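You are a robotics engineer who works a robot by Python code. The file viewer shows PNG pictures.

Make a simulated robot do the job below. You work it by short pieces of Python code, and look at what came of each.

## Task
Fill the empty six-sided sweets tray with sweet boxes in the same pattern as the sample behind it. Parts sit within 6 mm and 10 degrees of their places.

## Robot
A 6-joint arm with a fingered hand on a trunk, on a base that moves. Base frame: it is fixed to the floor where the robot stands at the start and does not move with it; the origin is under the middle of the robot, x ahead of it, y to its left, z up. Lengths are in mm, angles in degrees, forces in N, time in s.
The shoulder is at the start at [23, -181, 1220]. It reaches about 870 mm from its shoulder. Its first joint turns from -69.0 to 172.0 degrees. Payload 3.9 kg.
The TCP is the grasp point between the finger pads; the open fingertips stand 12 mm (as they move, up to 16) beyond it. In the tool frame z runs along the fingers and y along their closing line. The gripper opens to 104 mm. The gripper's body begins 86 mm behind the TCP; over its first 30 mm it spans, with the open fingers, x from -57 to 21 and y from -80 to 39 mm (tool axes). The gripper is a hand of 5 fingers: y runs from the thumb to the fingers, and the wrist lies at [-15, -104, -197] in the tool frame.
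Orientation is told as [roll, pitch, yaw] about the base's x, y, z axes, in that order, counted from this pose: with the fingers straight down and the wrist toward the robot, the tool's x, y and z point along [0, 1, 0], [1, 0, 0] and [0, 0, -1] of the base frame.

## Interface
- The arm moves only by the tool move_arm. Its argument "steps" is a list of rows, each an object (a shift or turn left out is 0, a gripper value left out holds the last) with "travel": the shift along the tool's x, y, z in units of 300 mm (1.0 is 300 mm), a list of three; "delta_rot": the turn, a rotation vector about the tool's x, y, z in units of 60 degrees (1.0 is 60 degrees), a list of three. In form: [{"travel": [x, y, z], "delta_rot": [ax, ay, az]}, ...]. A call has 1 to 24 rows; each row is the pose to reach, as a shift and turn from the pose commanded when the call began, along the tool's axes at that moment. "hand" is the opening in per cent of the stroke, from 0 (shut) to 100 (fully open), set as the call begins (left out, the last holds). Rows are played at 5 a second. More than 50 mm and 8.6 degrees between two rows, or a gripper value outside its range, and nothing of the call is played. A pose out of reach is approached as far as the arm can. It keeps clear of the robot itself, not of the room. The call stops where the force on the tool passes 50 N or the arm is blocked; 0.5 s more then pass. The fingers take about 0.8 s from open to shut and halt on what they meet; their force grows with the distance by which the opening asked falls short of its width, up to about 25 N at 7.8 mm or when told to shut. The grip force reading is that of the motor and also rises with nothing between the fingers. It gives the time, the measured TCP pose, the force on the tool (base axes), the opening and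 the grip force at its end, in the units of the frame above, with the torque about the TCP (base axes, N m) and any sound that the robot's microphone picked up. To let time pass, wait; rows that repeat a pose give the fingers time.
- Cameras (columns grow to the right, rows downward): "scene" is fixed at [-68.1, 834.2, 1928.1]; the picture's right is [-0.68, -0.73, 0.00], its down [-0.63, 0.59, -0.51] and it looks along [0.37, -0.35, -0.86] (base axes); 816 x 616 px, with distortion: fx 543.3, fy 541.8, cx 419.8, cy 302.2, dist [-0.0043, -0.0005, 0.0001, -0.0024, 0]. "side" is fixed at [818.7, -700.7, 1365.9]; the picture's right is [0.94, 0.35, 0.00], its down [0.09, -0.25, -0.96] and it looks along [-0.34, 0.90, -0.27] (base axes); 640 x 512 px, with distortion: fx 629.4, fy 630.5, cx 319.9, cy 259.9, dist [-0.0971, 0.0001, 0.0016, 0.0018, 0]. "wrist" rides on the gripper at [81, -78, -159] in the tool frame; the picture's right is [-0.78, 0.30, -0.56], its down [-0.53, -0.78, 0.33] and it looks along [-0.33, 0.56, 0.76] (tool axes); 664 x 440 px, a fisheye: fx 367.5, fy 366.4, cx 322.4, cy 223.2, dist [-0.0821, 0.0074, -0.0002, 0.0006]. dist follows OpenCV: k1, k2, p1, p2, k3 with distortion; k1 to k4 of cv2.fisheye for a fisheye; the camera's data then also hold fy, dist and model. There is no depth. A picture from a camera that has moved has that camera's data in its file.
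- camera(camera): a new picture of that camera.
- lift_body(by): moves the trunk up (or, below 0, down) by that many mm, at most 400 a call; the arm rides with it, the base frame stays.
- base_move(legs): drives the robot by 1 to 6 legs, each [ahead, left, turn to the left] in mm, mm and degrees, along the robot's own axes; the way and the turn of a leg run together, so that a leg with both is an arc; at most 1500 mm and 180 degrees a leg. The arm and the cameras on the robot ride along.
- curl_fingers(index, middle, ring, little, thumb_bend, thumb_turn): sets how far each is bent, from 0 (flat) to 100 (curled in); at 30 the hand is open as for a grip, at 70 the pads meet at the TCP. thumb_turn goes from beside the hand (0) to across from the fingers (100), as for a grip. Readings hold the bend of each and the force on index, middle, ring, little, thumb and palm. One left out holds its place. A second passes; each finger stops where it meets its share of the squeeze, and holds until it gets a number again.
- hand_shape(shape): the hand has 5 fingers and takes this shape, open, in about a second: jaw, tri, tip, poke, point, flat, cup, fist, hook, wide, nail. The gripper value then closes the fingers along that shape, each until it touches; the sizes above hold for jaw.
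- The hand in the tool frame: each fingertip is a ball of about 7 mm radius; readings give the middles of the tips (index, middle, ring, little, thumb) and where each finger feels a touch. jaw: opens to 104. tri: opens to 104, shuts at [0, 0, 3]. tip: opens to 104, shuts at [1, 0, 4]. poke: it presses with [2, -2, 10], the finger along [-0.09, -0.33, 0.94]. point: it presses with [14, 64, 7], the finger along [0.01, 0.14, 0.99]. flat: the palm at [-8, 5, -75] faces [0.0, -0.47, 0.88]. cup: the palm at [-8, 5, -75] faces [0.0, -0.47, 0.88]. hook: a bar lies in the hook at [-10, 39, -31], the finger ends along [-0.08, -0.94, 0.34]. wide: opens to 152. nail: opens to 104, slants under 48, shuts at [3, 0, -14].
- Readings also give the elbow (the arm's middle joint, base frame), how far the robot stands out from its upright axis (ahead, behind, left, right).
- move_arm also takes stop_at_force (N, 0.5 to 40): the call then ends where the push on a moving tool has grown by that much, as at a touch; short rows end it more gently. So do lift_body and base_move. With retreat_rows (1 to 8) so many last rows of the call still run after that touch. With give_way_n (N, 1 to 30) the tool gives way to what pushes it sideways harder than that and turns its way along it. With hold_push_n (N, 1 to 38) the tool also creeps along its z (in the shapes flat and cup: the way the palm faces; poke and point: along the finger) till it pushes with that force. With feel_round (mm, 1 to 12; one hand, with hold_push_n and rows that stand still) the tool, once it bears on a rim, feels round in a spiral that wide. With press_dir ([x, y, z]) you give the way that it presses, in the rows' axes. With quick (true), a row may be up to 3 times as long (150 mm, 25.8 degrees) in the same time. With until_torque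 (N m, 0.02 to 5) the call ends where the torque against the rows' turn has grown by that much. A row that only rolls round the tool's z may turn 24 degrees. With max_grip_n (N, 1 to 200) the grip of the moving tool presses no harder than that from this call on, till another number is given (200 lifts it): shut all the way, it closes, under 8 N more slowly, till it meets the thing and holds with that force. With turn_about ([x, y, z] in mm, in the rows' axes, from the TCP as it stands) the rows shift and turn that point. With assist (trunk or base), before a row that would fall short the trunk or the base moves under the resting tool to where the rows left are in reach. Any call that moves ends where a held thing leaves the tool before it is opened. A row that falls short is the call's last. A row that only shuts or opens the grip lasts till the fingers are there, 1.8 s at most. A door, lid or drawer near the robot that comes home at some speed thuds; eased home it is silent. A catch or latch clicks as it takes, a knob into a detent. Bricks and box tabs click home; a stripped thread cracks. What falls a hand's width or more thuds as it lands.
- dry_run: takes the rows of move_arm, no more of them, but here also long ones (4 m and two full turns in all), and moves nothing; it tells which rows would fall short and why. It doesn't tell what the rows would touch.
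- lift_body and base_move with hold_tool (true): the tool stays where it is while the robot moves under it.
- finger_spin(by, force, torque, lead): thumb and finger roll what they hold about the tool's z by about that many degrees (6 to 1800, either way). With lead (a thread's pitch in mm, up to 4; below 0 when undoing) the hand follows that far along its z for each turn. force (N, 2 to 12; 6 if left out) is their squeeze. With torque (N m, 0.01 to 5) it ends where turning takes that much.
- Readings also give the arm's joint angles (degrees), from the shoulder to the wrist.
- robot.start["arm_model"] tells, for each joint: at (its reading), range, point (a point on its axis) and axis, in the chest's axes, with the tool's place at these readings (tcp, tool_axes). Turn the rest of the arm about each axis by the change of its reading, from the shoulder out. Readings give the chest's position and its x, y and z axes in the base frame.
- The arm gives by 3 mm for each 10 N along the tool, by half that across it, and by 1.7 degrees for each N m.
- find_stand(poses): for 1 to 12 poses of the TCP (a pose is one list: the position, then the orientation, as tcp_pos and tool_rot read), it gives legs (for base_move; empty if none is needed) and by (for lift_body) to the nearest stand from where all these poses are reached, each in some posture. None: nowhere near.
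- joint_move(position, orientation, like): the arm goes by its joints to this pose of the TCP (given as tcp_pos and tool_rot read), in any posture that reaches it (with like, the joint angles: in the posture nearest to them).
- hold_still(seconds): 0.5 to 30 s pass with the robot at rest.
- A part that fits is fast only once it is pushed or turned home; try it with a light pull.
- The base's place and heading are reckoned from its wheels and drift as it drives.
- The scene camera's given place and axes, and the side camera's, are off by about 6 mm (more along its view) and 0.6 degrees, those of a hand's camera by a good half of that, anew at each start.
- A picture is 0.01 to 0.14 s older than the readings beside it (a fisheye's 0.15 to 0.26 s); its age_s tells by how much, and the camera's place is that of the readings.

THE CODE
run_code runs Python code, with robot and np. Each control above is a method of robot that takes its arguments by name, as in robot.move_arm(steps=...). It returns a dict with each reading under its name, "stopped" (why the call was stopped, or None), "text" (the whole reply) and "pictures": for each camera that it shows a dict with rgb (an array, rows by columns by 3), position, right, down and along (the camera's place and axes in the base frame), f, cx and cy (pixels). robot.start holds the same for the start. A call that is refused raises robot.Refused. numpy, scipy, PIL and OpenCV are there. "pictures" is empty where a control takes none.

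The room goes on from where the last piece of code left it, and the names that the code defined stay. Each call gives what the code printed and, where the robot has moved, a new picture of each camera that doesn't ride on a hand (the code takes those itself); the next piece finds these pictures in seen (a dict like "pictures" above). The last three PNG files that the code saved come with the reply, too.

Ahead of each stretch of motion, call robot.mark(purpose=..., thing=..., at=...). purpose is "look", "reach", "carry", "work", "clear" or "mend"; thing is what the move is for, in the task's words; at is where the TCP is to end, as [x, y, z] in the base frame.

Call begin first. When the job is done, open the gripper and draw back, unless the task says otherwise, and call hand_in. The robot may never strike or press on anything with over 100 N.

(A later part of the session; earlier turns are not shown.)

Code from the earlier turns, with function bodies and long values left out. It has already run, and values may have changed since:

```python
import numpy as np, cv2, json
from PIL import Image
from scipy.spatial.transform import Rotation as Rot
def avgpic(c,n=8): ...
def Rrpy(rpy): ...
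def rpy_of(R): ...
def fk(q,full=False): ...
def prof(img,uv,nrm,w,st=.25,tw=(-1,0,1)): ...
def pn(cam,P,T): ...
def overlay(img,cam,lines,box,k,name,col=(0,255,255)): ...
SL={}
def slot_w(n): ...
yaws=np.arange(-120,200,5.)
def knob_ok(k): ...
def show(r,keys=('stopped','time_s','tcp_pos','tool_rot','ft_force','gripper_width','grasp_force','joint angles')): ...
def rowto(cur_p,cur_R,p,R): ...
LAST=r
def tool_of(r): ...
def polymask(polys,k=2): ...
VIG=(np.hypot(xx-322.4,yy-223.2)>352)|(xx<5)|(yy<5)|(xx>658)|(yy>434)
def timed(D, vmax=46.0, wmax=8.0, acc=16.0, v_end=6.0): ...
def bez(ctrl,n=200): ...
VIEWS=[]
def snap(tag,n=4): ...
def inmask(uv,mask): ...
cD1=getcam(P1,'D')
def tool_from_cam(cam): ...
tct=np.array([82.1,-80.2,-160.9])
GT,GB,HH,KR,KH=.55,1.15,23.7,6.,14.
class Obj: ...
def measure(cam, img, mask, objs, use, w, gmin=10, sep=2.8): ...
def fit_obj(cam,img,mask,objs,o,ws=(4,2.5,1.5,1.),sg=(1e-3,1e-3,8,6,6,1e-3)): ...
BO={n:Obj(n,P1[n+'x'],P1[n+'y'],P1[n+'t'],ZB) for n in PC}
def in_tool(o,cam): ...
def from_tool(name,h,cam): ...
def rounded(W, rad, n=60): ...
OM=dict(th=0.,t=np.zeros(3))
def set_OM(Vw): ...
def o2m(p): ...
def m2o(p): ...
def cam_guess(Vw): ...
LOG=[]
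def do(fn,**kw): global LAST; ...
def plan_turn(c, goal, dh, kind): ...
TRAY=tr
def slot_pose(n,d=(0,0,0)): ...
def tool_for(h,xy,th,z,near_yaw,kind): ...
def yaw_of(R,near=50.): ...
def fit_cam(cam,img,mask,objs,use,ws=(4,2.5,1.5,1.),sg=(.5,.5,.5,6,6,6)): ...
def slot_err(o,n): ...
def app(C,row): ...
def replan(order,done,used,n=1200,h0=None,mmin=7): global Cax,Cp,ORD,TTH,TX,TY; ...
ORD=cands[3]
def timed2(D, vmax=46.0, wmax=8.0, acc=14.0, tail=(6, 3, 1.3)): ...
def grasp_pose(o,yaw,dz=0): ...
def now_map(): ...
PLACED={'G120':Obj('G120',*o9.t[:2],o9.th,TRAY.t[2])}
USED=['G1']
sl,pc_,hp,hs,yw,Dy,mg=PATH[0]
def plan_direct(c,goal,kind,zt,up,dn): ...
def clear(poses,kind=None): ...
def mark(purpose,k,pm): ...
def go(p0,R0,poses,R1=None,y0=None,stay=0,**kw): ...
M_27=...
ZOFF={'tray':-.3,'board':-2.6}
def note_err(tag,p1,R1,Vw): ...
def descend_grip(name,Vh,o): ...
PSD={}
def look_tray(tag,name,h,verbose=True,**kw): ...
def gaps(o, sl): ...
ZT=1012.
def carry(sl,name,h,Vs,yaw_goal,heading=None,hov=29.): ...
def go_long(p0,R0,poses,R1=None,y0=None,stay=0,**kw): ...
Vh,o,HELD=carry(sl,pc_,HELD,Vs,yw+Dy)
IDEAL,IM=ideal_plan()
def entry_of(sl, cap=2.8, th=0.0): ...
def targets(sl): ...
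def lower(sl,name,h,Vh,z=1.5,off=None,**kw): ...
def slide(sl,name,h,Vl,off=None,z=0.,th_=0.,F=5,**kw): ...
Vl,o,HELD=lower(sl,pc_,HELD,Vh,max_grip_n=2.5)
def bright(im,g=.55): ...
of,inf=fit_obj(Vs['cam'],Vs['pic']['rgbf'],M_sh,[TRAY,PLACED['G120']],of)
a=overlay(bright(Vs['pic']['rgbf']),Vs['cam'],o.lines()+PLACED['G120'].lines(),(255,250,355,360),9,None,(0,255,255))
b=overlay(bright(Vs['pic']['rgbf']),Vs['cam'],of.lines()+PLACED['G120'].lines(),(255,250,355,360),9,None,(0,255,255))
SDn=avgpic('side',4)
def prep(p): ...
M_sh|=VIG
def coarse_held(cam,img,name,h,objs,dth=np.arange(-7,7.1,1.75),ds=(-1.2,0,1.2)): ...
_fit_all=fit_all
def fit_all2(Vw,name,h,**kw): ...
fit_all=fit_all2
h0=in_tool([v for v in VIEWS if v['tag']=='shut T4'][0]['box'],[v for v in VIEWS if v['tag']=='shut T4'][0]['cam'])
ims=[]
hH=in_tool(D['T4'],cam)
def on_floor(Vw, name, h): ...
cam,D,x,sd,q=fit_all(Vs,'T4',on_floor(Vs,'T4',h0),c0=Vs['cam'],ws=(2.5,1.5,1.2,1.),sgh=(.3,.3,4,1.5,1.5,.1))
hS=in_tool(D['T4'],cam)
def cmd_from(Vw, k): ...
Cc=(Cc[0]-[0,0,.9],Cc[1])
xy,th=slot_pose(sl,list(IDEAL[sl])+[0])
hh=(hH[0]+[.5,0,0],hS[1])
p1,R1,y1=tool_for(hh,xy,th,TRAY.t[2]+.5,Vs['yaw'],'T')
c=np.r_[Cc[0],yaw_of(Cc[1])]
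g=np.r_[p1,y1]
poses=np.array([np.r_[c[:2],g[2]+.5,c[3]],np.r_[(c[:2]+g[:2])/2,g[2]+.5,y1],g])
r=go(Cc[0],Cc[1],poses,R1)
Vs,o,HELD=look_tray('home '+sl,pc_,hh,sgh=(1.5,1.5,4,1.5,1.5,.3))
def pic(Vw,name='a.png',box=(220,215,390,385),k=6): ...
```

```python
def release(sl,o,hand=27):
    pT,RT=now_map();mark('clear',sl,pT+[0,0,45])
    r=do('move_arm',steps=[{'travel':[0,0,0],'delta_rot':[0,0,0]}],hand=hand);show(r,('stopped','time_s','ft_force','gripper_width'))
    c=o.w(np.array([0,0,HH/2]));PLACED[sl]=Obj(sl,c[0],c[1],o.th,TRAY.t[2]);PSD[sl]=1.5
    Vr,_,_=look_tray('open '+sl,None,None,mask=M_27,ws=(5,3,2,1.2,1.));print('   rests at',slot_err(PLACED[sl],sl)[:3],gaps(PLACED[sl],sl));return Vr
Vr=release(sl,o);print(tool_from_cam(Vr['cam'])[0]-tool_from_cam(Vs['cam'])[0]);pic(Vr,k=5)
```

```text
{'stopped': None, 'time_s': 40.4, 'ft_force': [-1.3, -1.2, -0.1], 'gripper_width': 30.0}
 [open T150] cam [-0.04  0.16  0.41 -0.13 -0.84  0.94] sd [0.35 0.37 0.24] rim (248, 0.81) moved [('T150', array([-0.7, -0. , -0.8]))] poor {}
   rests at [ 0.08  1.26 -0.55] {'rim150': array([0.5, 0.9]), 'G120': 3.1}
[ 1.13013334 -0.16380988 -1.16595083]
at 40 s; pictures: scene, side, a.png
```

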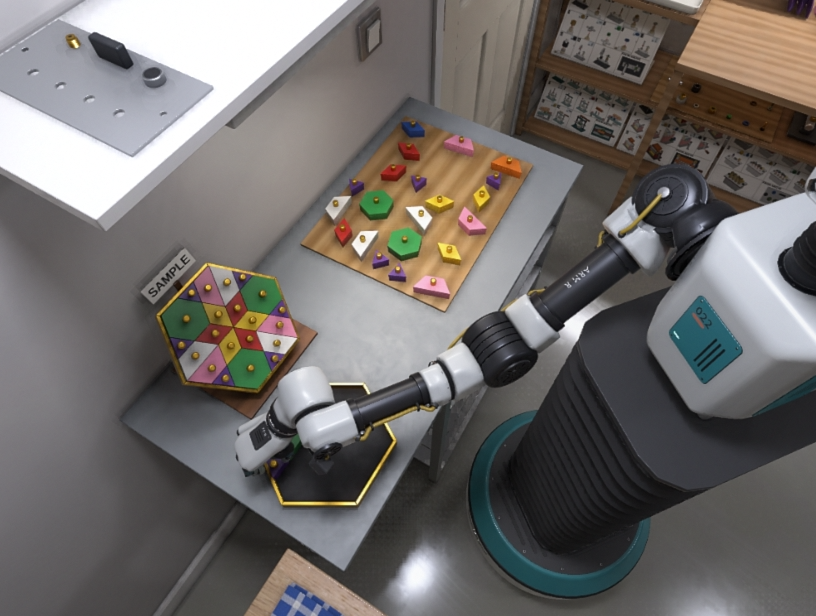

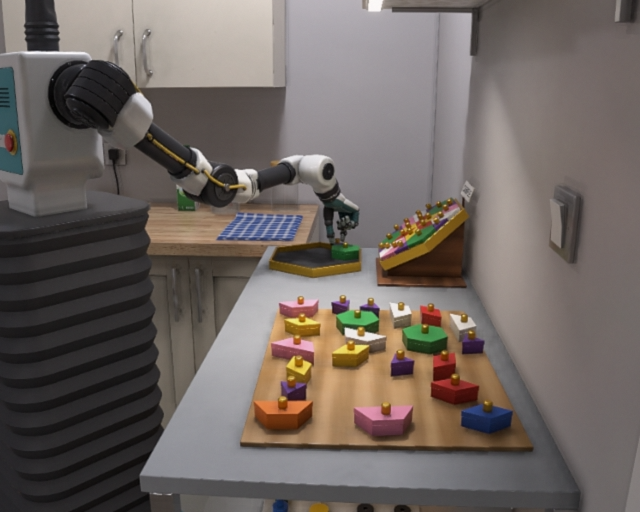

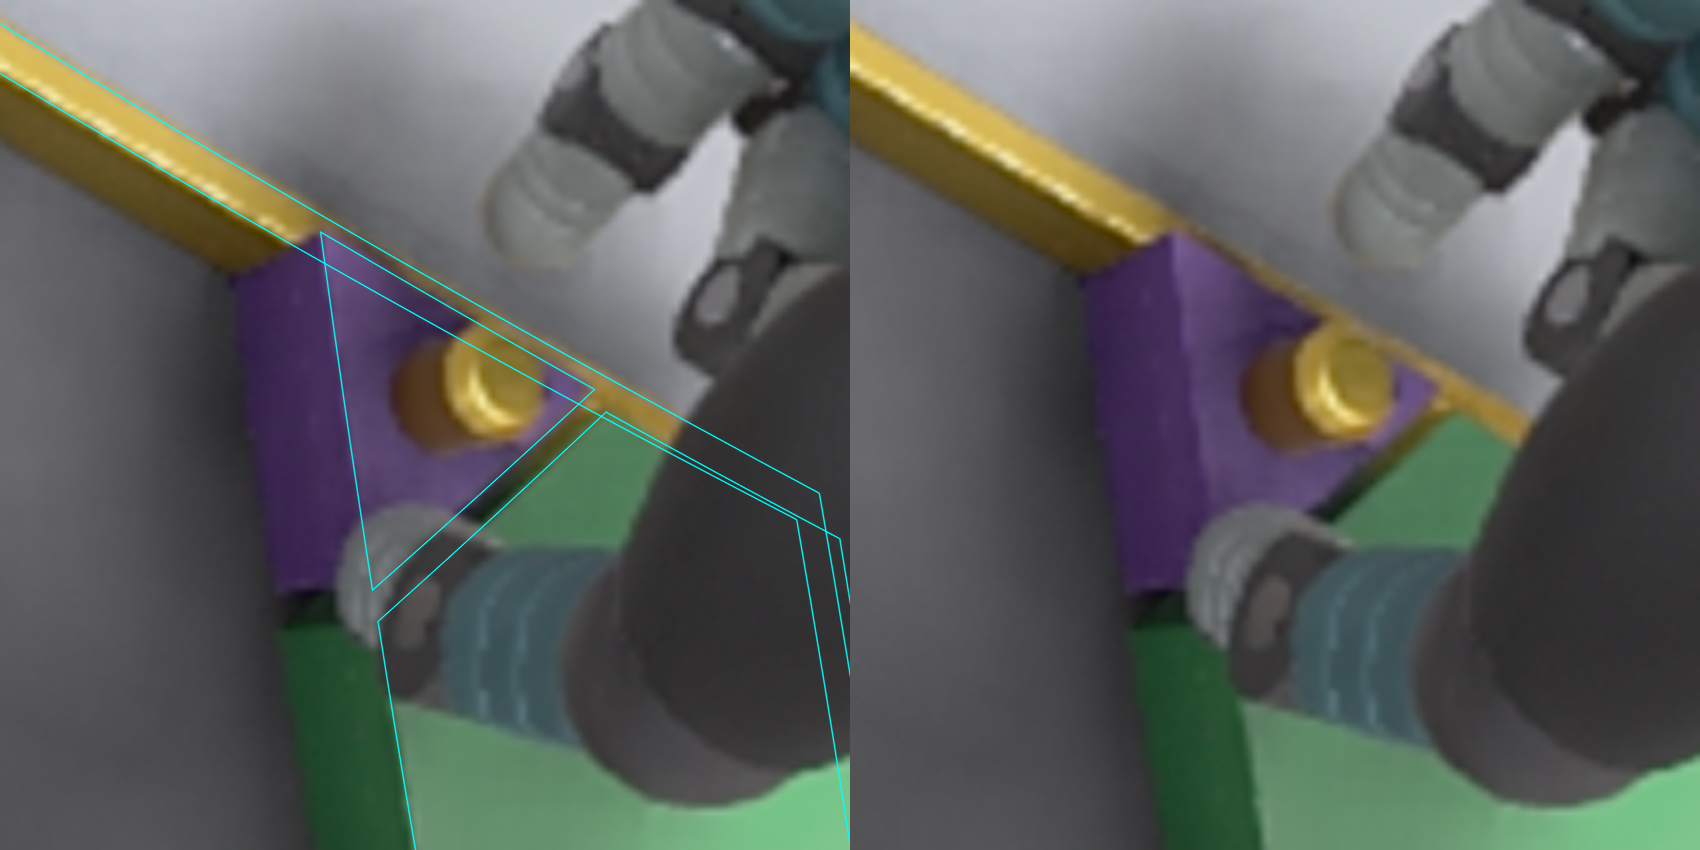

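```python
_knob_ok=knob_ok
def knob_ok(k):
    n=ORD[k];xy=slot_w(n)[0];ok=_knob_ok(k)
    for z in(953,985): ok&=clear(np.c_[np.tile(np.r_[xy,z],(len(yaws),1)),yaws])>14
    return ok
c,PATH=replan(ORD,list(PLACED),USED,2500);print(c)
for p_ in PATH: print([x if isinstance(x,str) else float(x) for x in p_])
```

```text
56.2749885888976
['T90', 'T1', 28.0, 68.0, 65.0, 38.0, 10.0]
['W180', 'W3', 68.0, 68.0, 110.0, -3.0, 9.0]
['P180', 'P2', 40.0, 68.0, -5.0, 113.0, 11.0]
['T210', 'T6', 68.0, 68.0, -10.0, 127.0, 9.0]
['R150', 'R2', 68.0, 68.0, -65.0, 186.0, 8.0]
['Y90', 'Y1', 28.0, 60.0, 35.0, 72.0, 14.0]
['P60', 'P1', 40.0, 68.0, -30.0, 142.0, 15.0]
['W60', 'W2', 52.0, 52.0, 110.0, -4.0, 11.0]
['Y210', 'Y3', 52.0, 68.0, 150.0, -48.0, 13.0]
['G240', 'G3', 68.0, 68.0, 165.0, -18.0, 9.0]
['T270', 'T3', 68.0, 68.0, -10.0, 140.0, 8.0]
['R270', 'R3', 68.0, 68.0, 80.0, 60.0, 10.0]
['W300', 'W1', 68.0, 76.0, -15.0, 116.0, 14.0]
['P300', 'P3', 52.0, 64.0, 110.0, 12.0, 10.0]
['T330', 'T5', 64.0, 64.0, 120.0, -19.0, 10.0]
['T30', 'T2', 52.0, 52.0, -20.0, 133.0, 9.0]
['Y330', 'Y2', 52.0, 56.0, 115.0, 30.0, 8.0]
['R30', 'R1', 56.0, 56.0, -20.0, 126.0, 8.0]
['G0', 'G2', 56.0, 56.0, 65.0, 52.0, 13.0]
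at 40 s; pictures: none, as the robot has not moved
```

```python
def look_board(tag,name,mask=None,ws=(6,4,2.5,1.5,1.),sg=(.3,.3,.3,4,4,4)):
    mask=M_27 if mask is None else mask
    Vw=snap(tag);c0=cam_guess(Vw);img=prep(Vw['pic']);objs=list(BO.values())
    vis=[o.name for o in objs if o.name!=name and inmask(c0.proj(o.t+[0,0,HH])[None],mask)[0]]
    use=vis if len(vis)>=3 else [o.name for o in objs]
    Vw['cam'],inf=fit_cam(c0,img,mask,objs,use,sg=sg,ws=ws)
    o,inf2=fit_obj(Vw['cam'],img,mask,objs,BO[name]);print(' [%s] cam'%tag,inf['d'],inf['sd'][3:],inf['inl'],len(vis),'box',inf2['n'],inf2['inl'],inf2['d'][2:5]);set_OM(Vw);Vw['box']=o;return Vw,o,inf,inf2
def reach(name,yaw,y0,heading=None,stay=0,hand=None):
    pT,RT=now_map();y0=yaw_of(RT,y0);dzo=ZOFF['board']-OM['t'][2];OM['t'][2]+=dzo;pT=pT+[0,0,dzo];g=grasp_pose(BO[name],yaw,20);mark('reach',name,g-[0,0,20,0])
    dh=0 if heading is None else heading-LAST['robot x, y, heading'][2];kw={} if hand is None else dict(hand=hand)
    if abs(dh)>2.5:
        global ZT
        z=ZT;ZT=1003.;c=m2o(np.r_[pT,y0]);D1,arc,D2=plan_turn(c,m2o(g),dh,None);D1=rounded([c,np.r_[c[:2],ZT,c[3]],D1[-1]],[(ZT-c[2]-14,60)]);ZT=z
        r=go(pT,RT,timed(o2m(D1),acc=14),y0=y0,stay=stay,**kw);assert r['stopped'] is None,r['stopped']
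        r=do('base_move',legs=[[0,0,float(dh)]]);assert r['stopped'] is None,r['stopped'];kw={};stay=0
        pT,RT=now_map();y0=yaw_of(RT,o2m(arc[-1])[3]);c=np.r_[pT,y0];D=rounded([c,np.r_[g[:2],c[2],g[3]],g],[(70,c[2]-g[2]-6)])
    else: D=plan_direct(np.r_[pT,y0],g,None,1000,14,6)
    poses=timed2(D);assert clear(poses).min()>6,clear(poses)
    r=go_long(pT,RT,poses,None,y0=y0,stay=stay,**kw);show(r,('stopped','time_s','robot x, y, heading','joint angles'))
    Vh,o,inf,inf2=look_board('hover '+name,name);note_err('hover',g[:3],Rrpy([0,0,yaw]),Vh);Vh['yaw']=yaw
    Vh['ok']=inf['inl']>.6 and inf2['inl']>.6 and inf2['n']>30
    return Vh,o
def picb(Vw,name='a.png'): overlay(Vw['pic']['rgb'],Vw['cam'],Vw['box'].lines()+[b.lines()[0] for b in BO.values() if np.linalg.norm(b.t-Vw['box'].t)<250 and b.name!=Vw['box'].name],(0,0,664,440),2,name,(0,0,255))
sl,pc_,hp,hs,yw,Dy,mg=PATH.pop(0)
Vh,o=reach(pc_,yw,78,hp);picb(Vh)
```

```text
{'stopped': None, 'time_s': 47.7, 'robot x, y, heading': [-125.4, 282.7, 27.7], 'joint angles': [9.4, 57.8, 0.0, 85.8, 82.3, -69.4, -44.1]}
 [hover T1] cam [ 0.13 -0.32 -0.07  0.75  0.74 -0.13] [0.08 0.1  0.06] 0.92 13 box 93 0.95 [-0.47  0.05  0.25]
 err hover [ 2.85 -1.02 -0.55  0.16 -0.13 -0.3 ]
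at 48 s; pictures: scene, side, a.png
```

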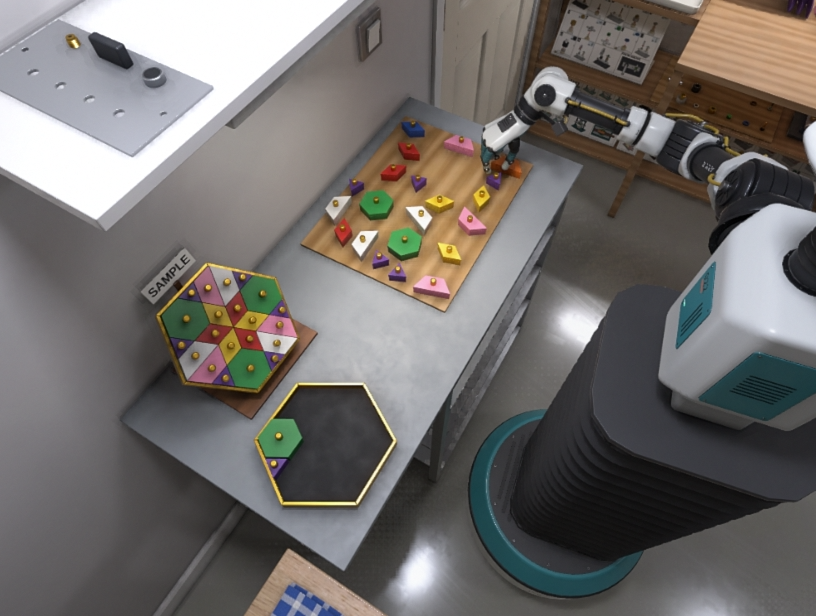

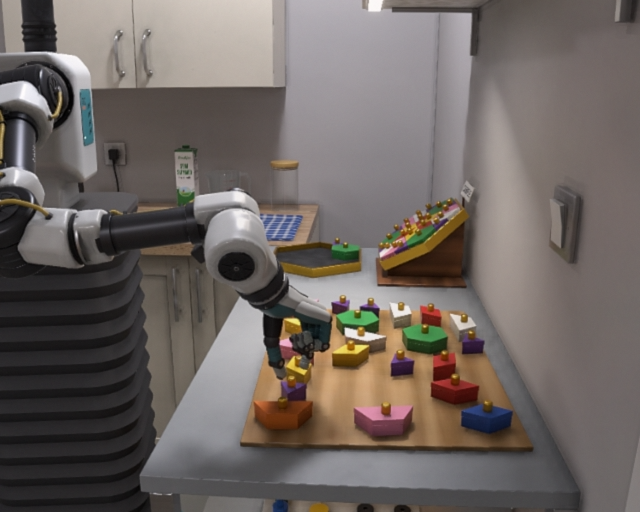

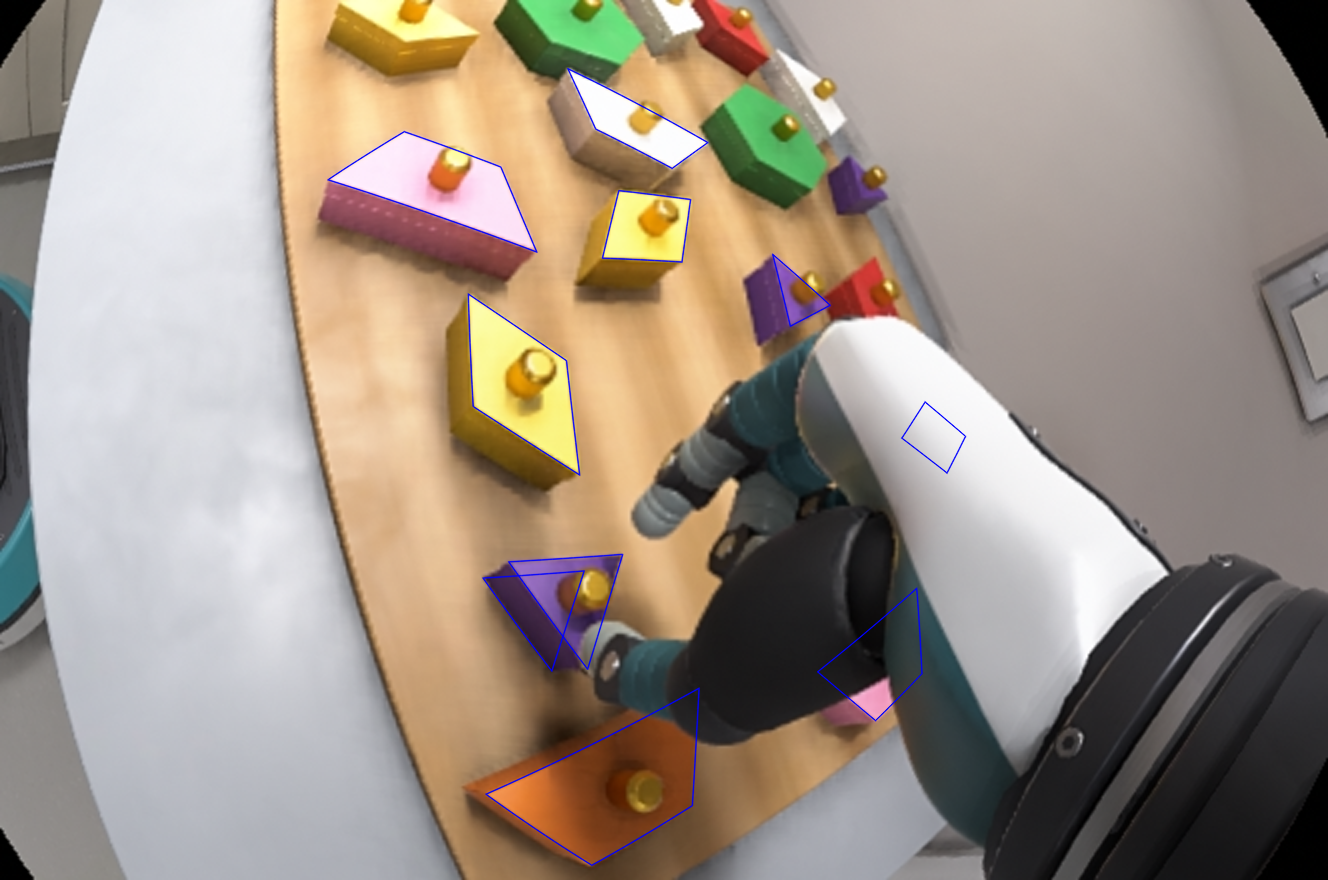

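```python
def grip(name,Va,o,F=4):
    pT,RT=tool_from_cam(Va['cam']);g=grasp_pose(o,yaw_of(RT));d=RT.T@(g[:3]-pT)
    fix=abs(d[0])>1.2 or abs(d[1])>2.2 or d[2]>1.8 or d[2]<-1.2;print(' rest (tool axes)',d.round(2),'fix' if fix else '')
    row=rowto(pT,RT,pT+.75*(g[:3]-pT),RT) if fix else {'travel':[0,0,0],'delta_rot':[0,0,0]}
    r=do('move_arm',steps=[row]*(2 if fix else 1),hand=0,max_grip_n=F);print(r['stopped'],r['time_s'],r['gripper_width'],r['finger forces'],r.get('touch'),r['ft_force']);BO[name]=o
    Vs,o2,_,inf=look_board('shut '+name,name,mask=M_sh,ws=(3,2,1.2,1.),sg=(.2,.2,.2,1.5,1.5,1.5));h=in_tool(o2,Vs['cam']);note_err('shut',*app((pT,RT),row),Vs);print(' in tool',h[0].round(2))
    Vs['ok']=inf['inl']>.55 and min(r['finger forces'][0],r['finger forces'][4])>.5;return Vs,o2,h
def pick(name,Vh,o,F=4):
    Va,o=descend_grip(name,Vh,o);Vs,o,h=grip(name,Va,o,F);Vs['yaw']=Vh['yaw'];return Vs,o,h
def descend_grip(name,Vh,o):
    pT,RT=tool_from_cam(Vh['cam']);c=np.r_[pT,yaw_of(RT,Vh['yaw'])];g=grasp_pose(o,c[3])
    lat=np.linalg.norm((g-c)[:2]);D=bez([c,np.r_[g[:2],c[2]-(3 if lat<4 else 0),g[3]],np.r_[g[:2],c[2]-8,g[3]],g]);poses=timed2(D,vmax=12,acc=8,tail=(3.5,1.5))
    mark('reach',name,g);BO[name]=o
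    r=go(pT,RT,poses);show(r,('stopped','time_s','ft_force','joint angles'))
    Va,o,_,_=look_board('at '+name,name,ws=(4,2.5,1.5,1.),sg=(.2,.2,.2,2,2,2));note_err('down',g[:3],Rrpy([0,0,g[3]]),Va);return Va,o
Vs,o,HELD=pick(pc_,Vh,o,3);assert Vs['ok']
Vh,o,HELD=carry(sl,pc_,HELD,Vs,yw+Dy,hs);pic(Vh,box=(170,170,420,440),k=3.6)
```

```text
{'stopped': None, 'time_s': 49.0, 'ft_force': [-0.3, -1.0, 0.0], 'joint angles': [8.5, 56.0, 0.0, 84.7, 81.1, -68.4, -45.6]}
 [at T1] cam [-0.   -0.2   0.09  0.28  0.39  1.36] [0.09 0.1  0.06] 0.89 11 box 65 0.97 [-0.11  0.02 -0.08]
 err down [ 0.23 -1.06  0.15  0.16 -0.08 -0.  ]
 rest (tool axes) [0.62 0.79 0.15] 
None 50.4 12.0 [3.2, 0.1, 0.0, 0.1, 2.9, 0.0] [[-0.1, 5.6, 5.0], None, None, None, [0.9, -8.6, 3.4]] [0.7, 0.5, 0.9]
 [shut T1] cam [ 0.02 -0.22  0.11 -1.2  -0.94 -0.38] [0.09 0.11 0.06] 0.9 10 box 66 0.88 [-0.62 -0.35 -0.47]
 err shut [-0.38  0.81  0.07 -0.02 -0.02  0.  ]
 in tool [ 0.27 -1.35 36.62]
 targets {'final': array([-1.7,  1. ]), 'entry': array([ 6.3, -1.8]), 'margin': np.float64(2.8)}
 turned [ 0.1  0.   0.3 -2.9 -1.  -1.4 -0.5  0.2 -1.1 -0.  -0.5  0.3] [0.3 0.3 0.2] (766, 0.89) (67, 0.91)
{'stopped': None, 'time_s': 57.5, 'gripper_width': 9.5, 'finger forces': [2.5, 0.1, 0.0, 0.1, 2.5, 0.1], 'joint angles': [46.5, 10.5, 0.0, 60.1, 32.1, -78.0, -41.5]}
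 [hover T90] cam [ 0.21 -0.05 -0.02 -0.88 -1.18 -0.24] sd [0.29 0.33 0.16] rim (558, 0.88) moved [('G120', array([ 0.2, -0.6,  0.6])), ('T150', array([ 0.1, -0.3,  0.4]))] poor {}
   held (64, 0.89) [-1.25 -1.23 -2.12 -0.74 -0.27  0.34] sd [0.35 0.61 0.47 0.16 0.28 0.53]
 err hover [ 0.33  0.14 -1.71 -0.04 -0.19 -0.15]
   at [ 7.02 -1.81 -2.28 27.64 -1.67 -0.94] {'rim90': array([2.4, 4. ]), 'G120': 3.5}
at 58 s; pictures: scene, side, a.png
```

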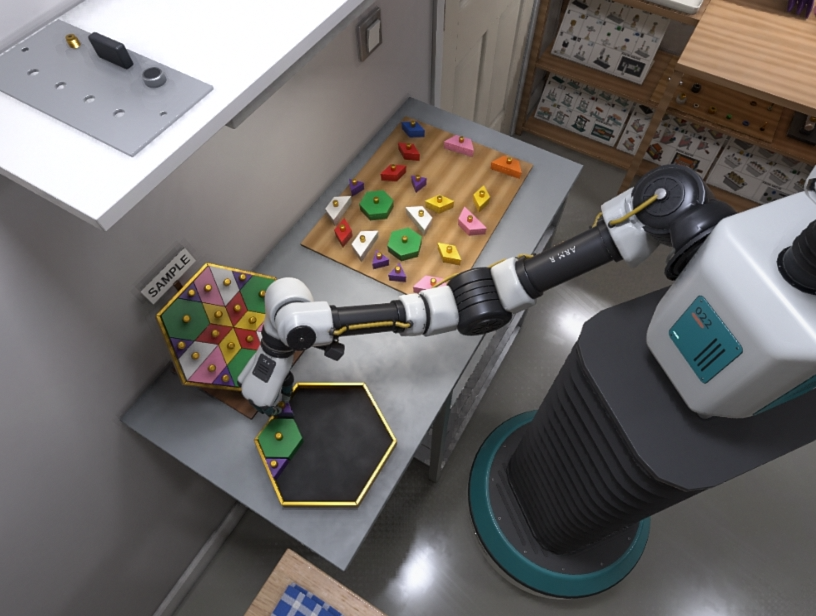

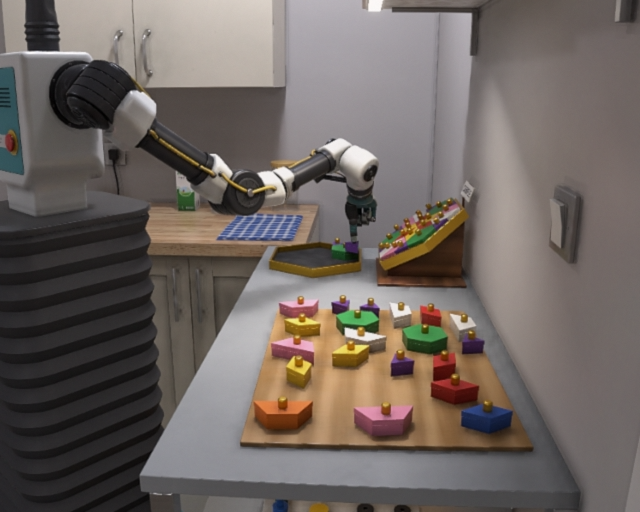

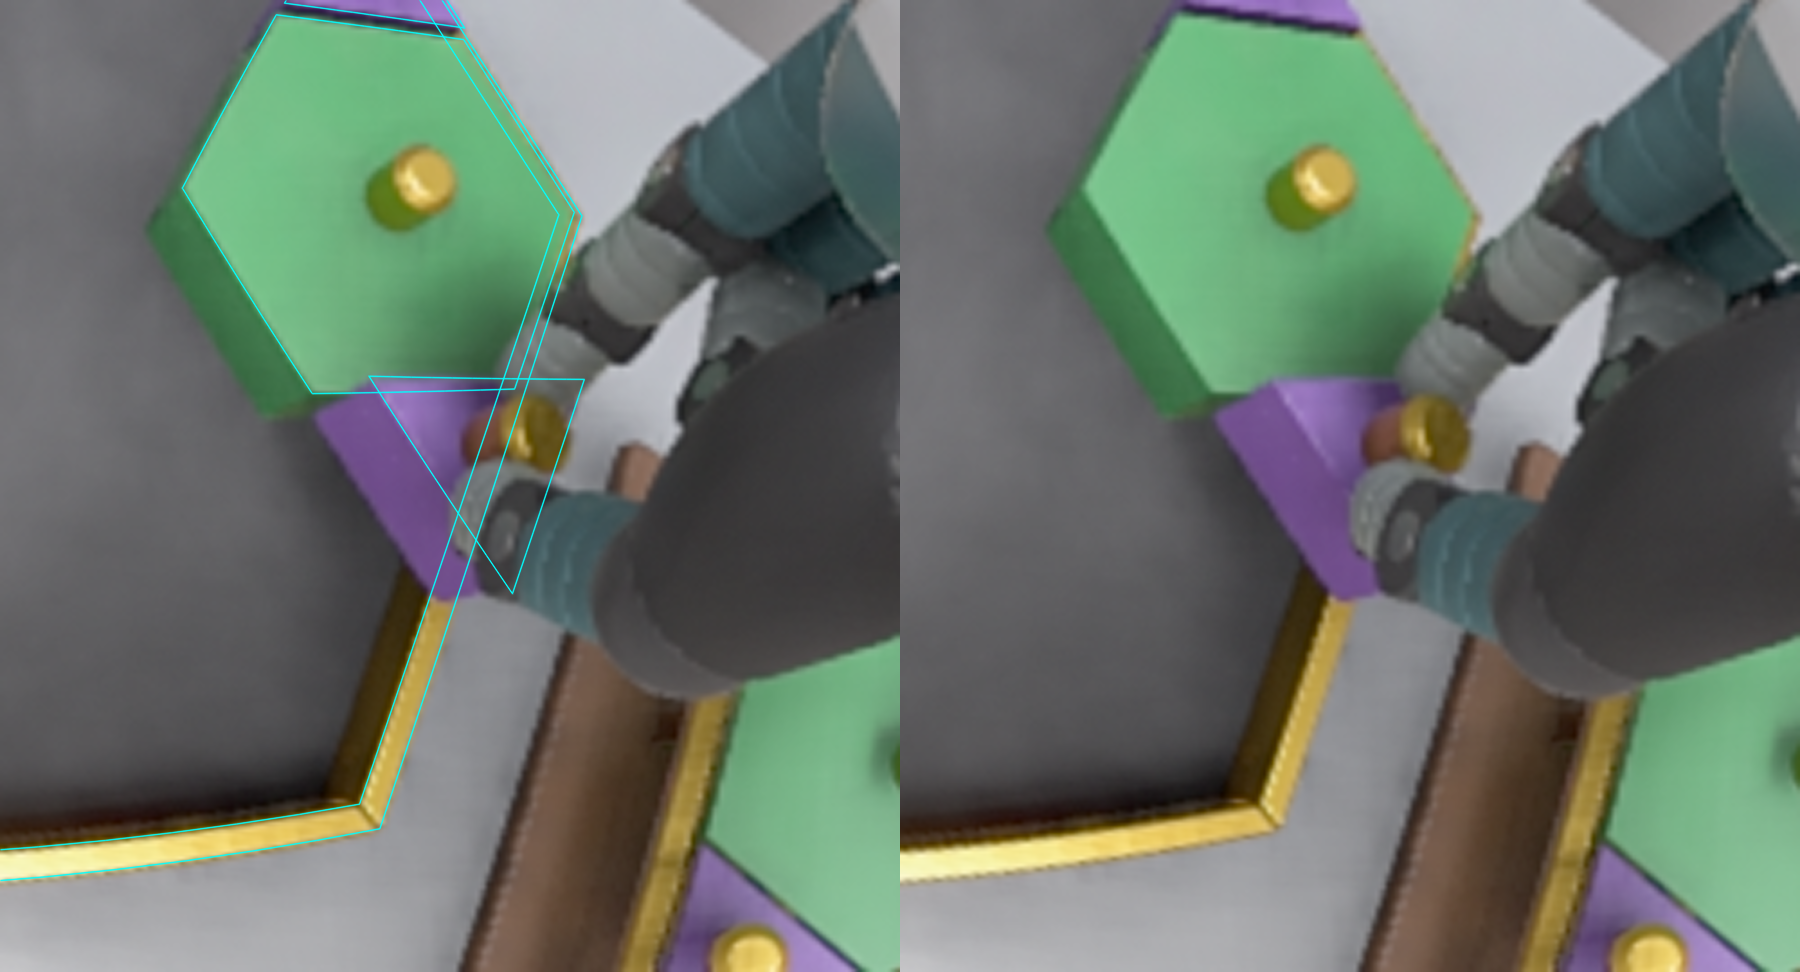

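```python
def loaded(rd): return rd['ft_force'][2]>1.7
def lower(sl,name,h,Vh,z=2.3,off=None,**kw):
    e,m=entry_of(sl);e=e if off is None else np.array(off);print(' entry',e.round(1),'margin',round(m,2))
    xy,th=slot_pose(sl,list(e)+[0]);p1,R1,y1=tool_for(h,xy,th,TRAY.t[2]+z,Vh['yaw'],sl[0]);pT,RT=tool_from_cam(Vh['cam']);c=np.r_[pT,yaw_of(RT,y1)];g=np.r_[p1,y1]
    zb=Vh['held'].t[2]-TRAY.t[2];d=max(0,min(zb-HH-2,c[2]-g[2]-6));a=np.r_[g[:2],c[2]-d,y1]
    n=max(1,int(np.ceil(max(np.linalg.norm((a-c)[:3])/4,abs(y1-c[3])/3))));L=a[2]-g[2];k=max(1,int(np.ceil((L-3)/5)))
    poses=np.vstack([np.linspace(c,a,n+1)[1:],[a-[0,0,s_,0] for s_ in list(np.linspace(0,L-3,k+1)[1:])+[L-1.,L-.25,L]]])
    f=np.linalg.norm((a-c)[:3]);mark('carry',name,p1)
    r=go(pT,RT,poses,R1,blend=max(f,.01)/(f+L),stop_at_force=3.5,**kw);show(r,('stopped','time_s','ft_force','finger forces'))
    Vl,o,h=look_tray('low '+sl,name,h,sgh=(1.5,1.5,3,1,1,.25));note_err('low',p1,R1,Vl);Vl['yaw']=y1;print('   at',slot_err(o,sl),gaps(o,sl));Vl['stopped']=r['stopped'];return Vl,o,h
def slide(sl,name,h,Vl,off=None,z=.6,th_=0.,F=5,**kw):
    f=IDEAL[sl] if off is None else np.array(off);xy,th=slot_pose(sl,list(f)+[th_]);p1,R1,y1=tool_for(h,xy,th,TRAY.t[2]+z,Vl['yaw'],sl[0]);pT,RT=tool_from_cam(Vl['cam'])
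    if loaded(Vl['read']): p1[2]=pT[2]+.5*Vl['read']['ft_force'][2];print(' on the floor: easing up')
    c=np.r_[pT,yaw_of(RT,y1)];g=np.r_[p1,y1];L=np.linalg.norm((g-c)[:3]);fs=(.25,.55,.8,.94,1.) if L>5.5 else (.4,.75,.94,1.) if L>2.5 else (.6,.92,1.)
    poses=np.array([c+(g-c)*f_ for f_ in fs]);poses[:,2]=c[2]+(g[2]-c[2])*np.array(fs)**(2 if g[2]<c[2] else .2);poses[1:,3]=y1;mark('carry',name,p1)
    r=go(pT,RT,poses,R1,blend=.6,stop_at_force=F,**kw);show(r,('stopped','time_s','ft_force','finger forces'))
    for n in PLACED:
        if np.linalg.norm(SL[n][0]-SL[sl][0])<1.6: PSD[n]=max(PSD[n],.8)
    Vs,o,h=look_tray('home '+sl,name,h,sgh=(2.5,2.5,4,1,1,.25));note_err('slide',p1,R1,Vs);Vs['yaw']=y1;print('   at',slot_err(o,sl),'want',np.round(f,1),gaps(o,sl));return Vs,o,h
Vl,o,HELD=lower(sl,pc_,HELD,Vh)
Vs,o,HELD=slide(sl,pc_,HELD,Vl);pic(Vs,box=(200,170,400,380),k=4.5);print({n:slot_err(m,n)[:3] for n,m in PLACED.items()})
```

```text
entry [ 5.3 -1.8] margin 2.85
{'stopped': None, 'time_s': 59.5, 'ft_force': [0.4, -0.6, -0.5], 'finger forces': [2.5, 0.0, 0.0, 0.0, 2.5, 0.1]}
 [low T90] cam [ 0.09 -0.15  0.06 -0.29  0.34  0.23] sd [0.2  0.25 0.11] rim (538, 0.83) moved [('T150', array([-0. , -0.2,  0.3]))] poor {}
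   held (64, 0.91) [-0.41 -1.63 -0.58 -0.18  0.07  0.09] sd [0.3  0.55 0.44 0.11 0.15 0.24]
 err low [-0.74 -0.78  1.37 -0.09 -0.11  0.  ]
   at [ 6.15 -2.24 -0.58  3.77 -1.   -1.52] {'rim90': array([3.6, 4. ]), 'G120': 3.3}
{'stopped': None, 'time_s': 60.8, 'ft_force': [-0.3, -1.1, 1.0], 'finger forces': [2.2, 0.0, 0.0, 0.0, 3.8, 0.0]}
 [home T90] cam [ 0.16 -0.13  0.19 -0.62  0.26 -0.5 ] sd [0.2  0.27 0.12] rim (517, 0.83) moved [('G120', array([ 0.3, -0.4,  0.7]))] poor {}
   held (69, 0.83) [-0.85 -1.02 -1.34  0.02 -0.46  0.09] sd [0.31 0.69 0.52 0.12 0.16 0.24]
 err slide [-0.22 -1.06  1.17  0.11 -0.07 -0.  ]
   at [ 0.08  0.71 -1.35  1.86 -1.04 -0.81] want [-1.7  1. ] {'rim90': array([0.2, 1.2]), 'G120': 0.0}
{'G120': array([0.75, 0.26, 0.03]), 'T150': array([-0.82,  1.05, -0.19])}
at 61 s; pictures: scene, side, a.png
```

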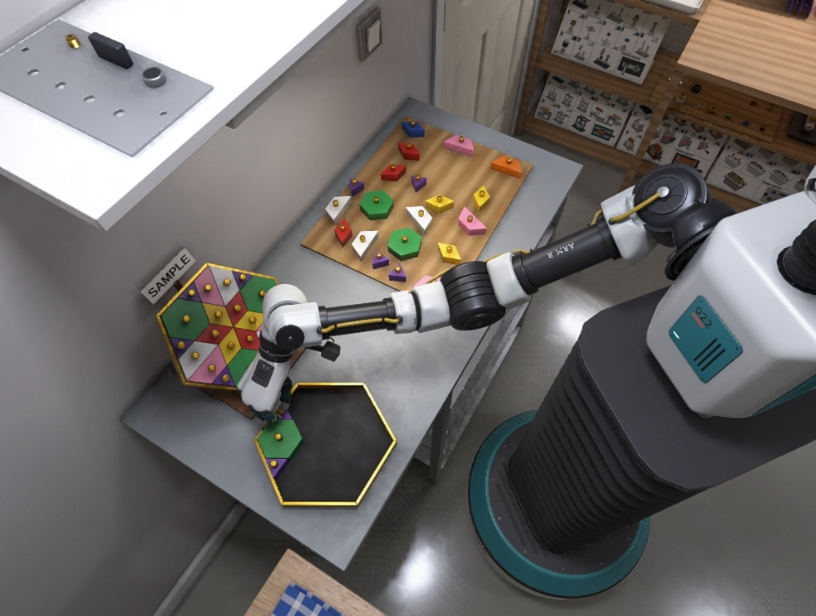

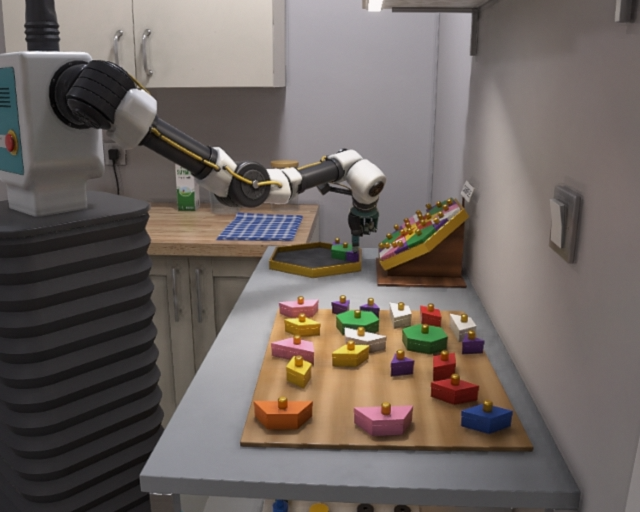

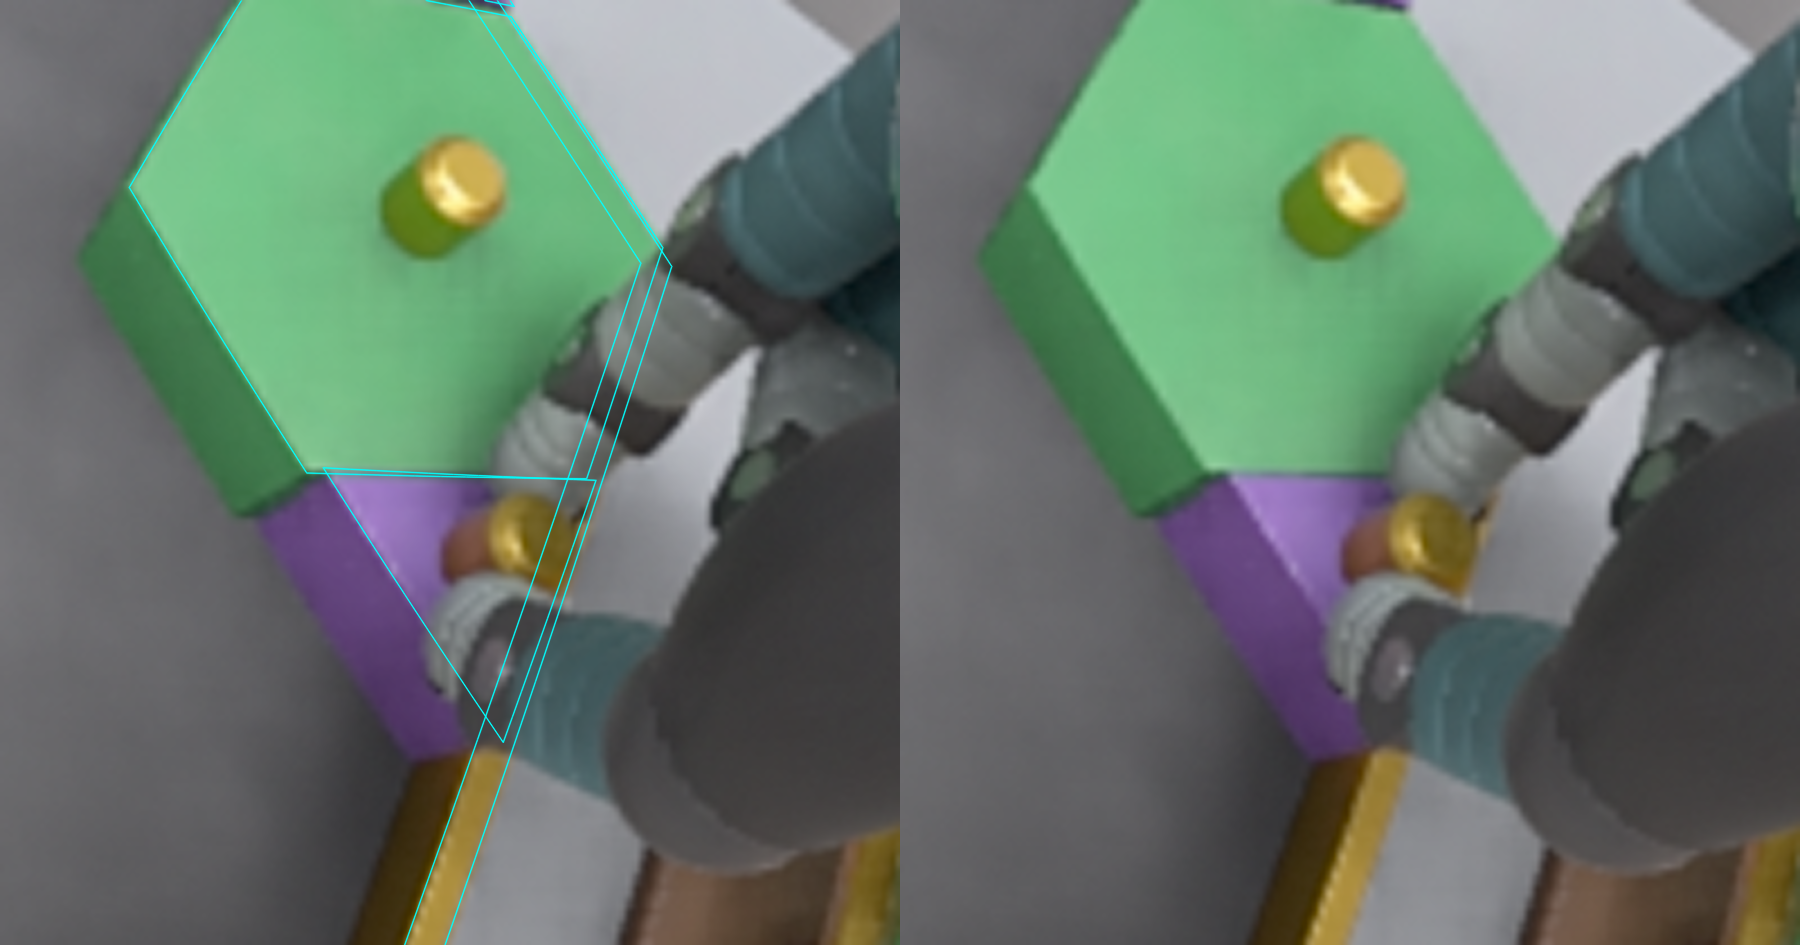

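```python
Vs,o,HELD=slide(sl,pc_,HELD,Vs,off=IDEAL[sl]+[-.2,0],z=1.);pic(Vs,box=(200,170,400,380),k=4.5);print({n:slot_err(m,n)[:3] for n,m in PLACED.items()},gaps(PLACED['G120'],'G120'))
```

```text
{'stopped': None, 'time_s': 61.6, 'ft_force': [-3.2, -2.5, 3.1], 'finger forces': [1.9, 0.0, 0.0, 0.1, 6.9, 0.1]}
 [home T90] cam [ 0.2  -0.24  0.23 -1.43 -1.31 -0.29] sd [0.2  0.28 0.12] rim (464, 0.86) moved [('G120', array([0.1, 0.2, 0.9]))] poor {}
   held (62, 0.92) [-0.46 -1.   -1.49 -0.09 -0.83  0.04] sd [0.32 0.69 0.49 0.12 0.16 0.24]
 err slide [-0.2   0.77  0.38 -0.09 -0.15 -0.23]
   at [-1.57  1.09 -1.72  1.42 -0.86 -0.92] want [-1.9  1. ] {'rim90': array([-0.3,  0.9]), 'G120': -0.9}
{'G120': array([-0.05,  0.72,  0.1 ]), 'T150': array([-0.79,  1.03, -0.45])} {'rim90': array([0.5, 0.5]), 'rim150': array([0.8, 0.9]), 'T150': 1.4}
at 62 s; pictures: scene, side, a.png
```

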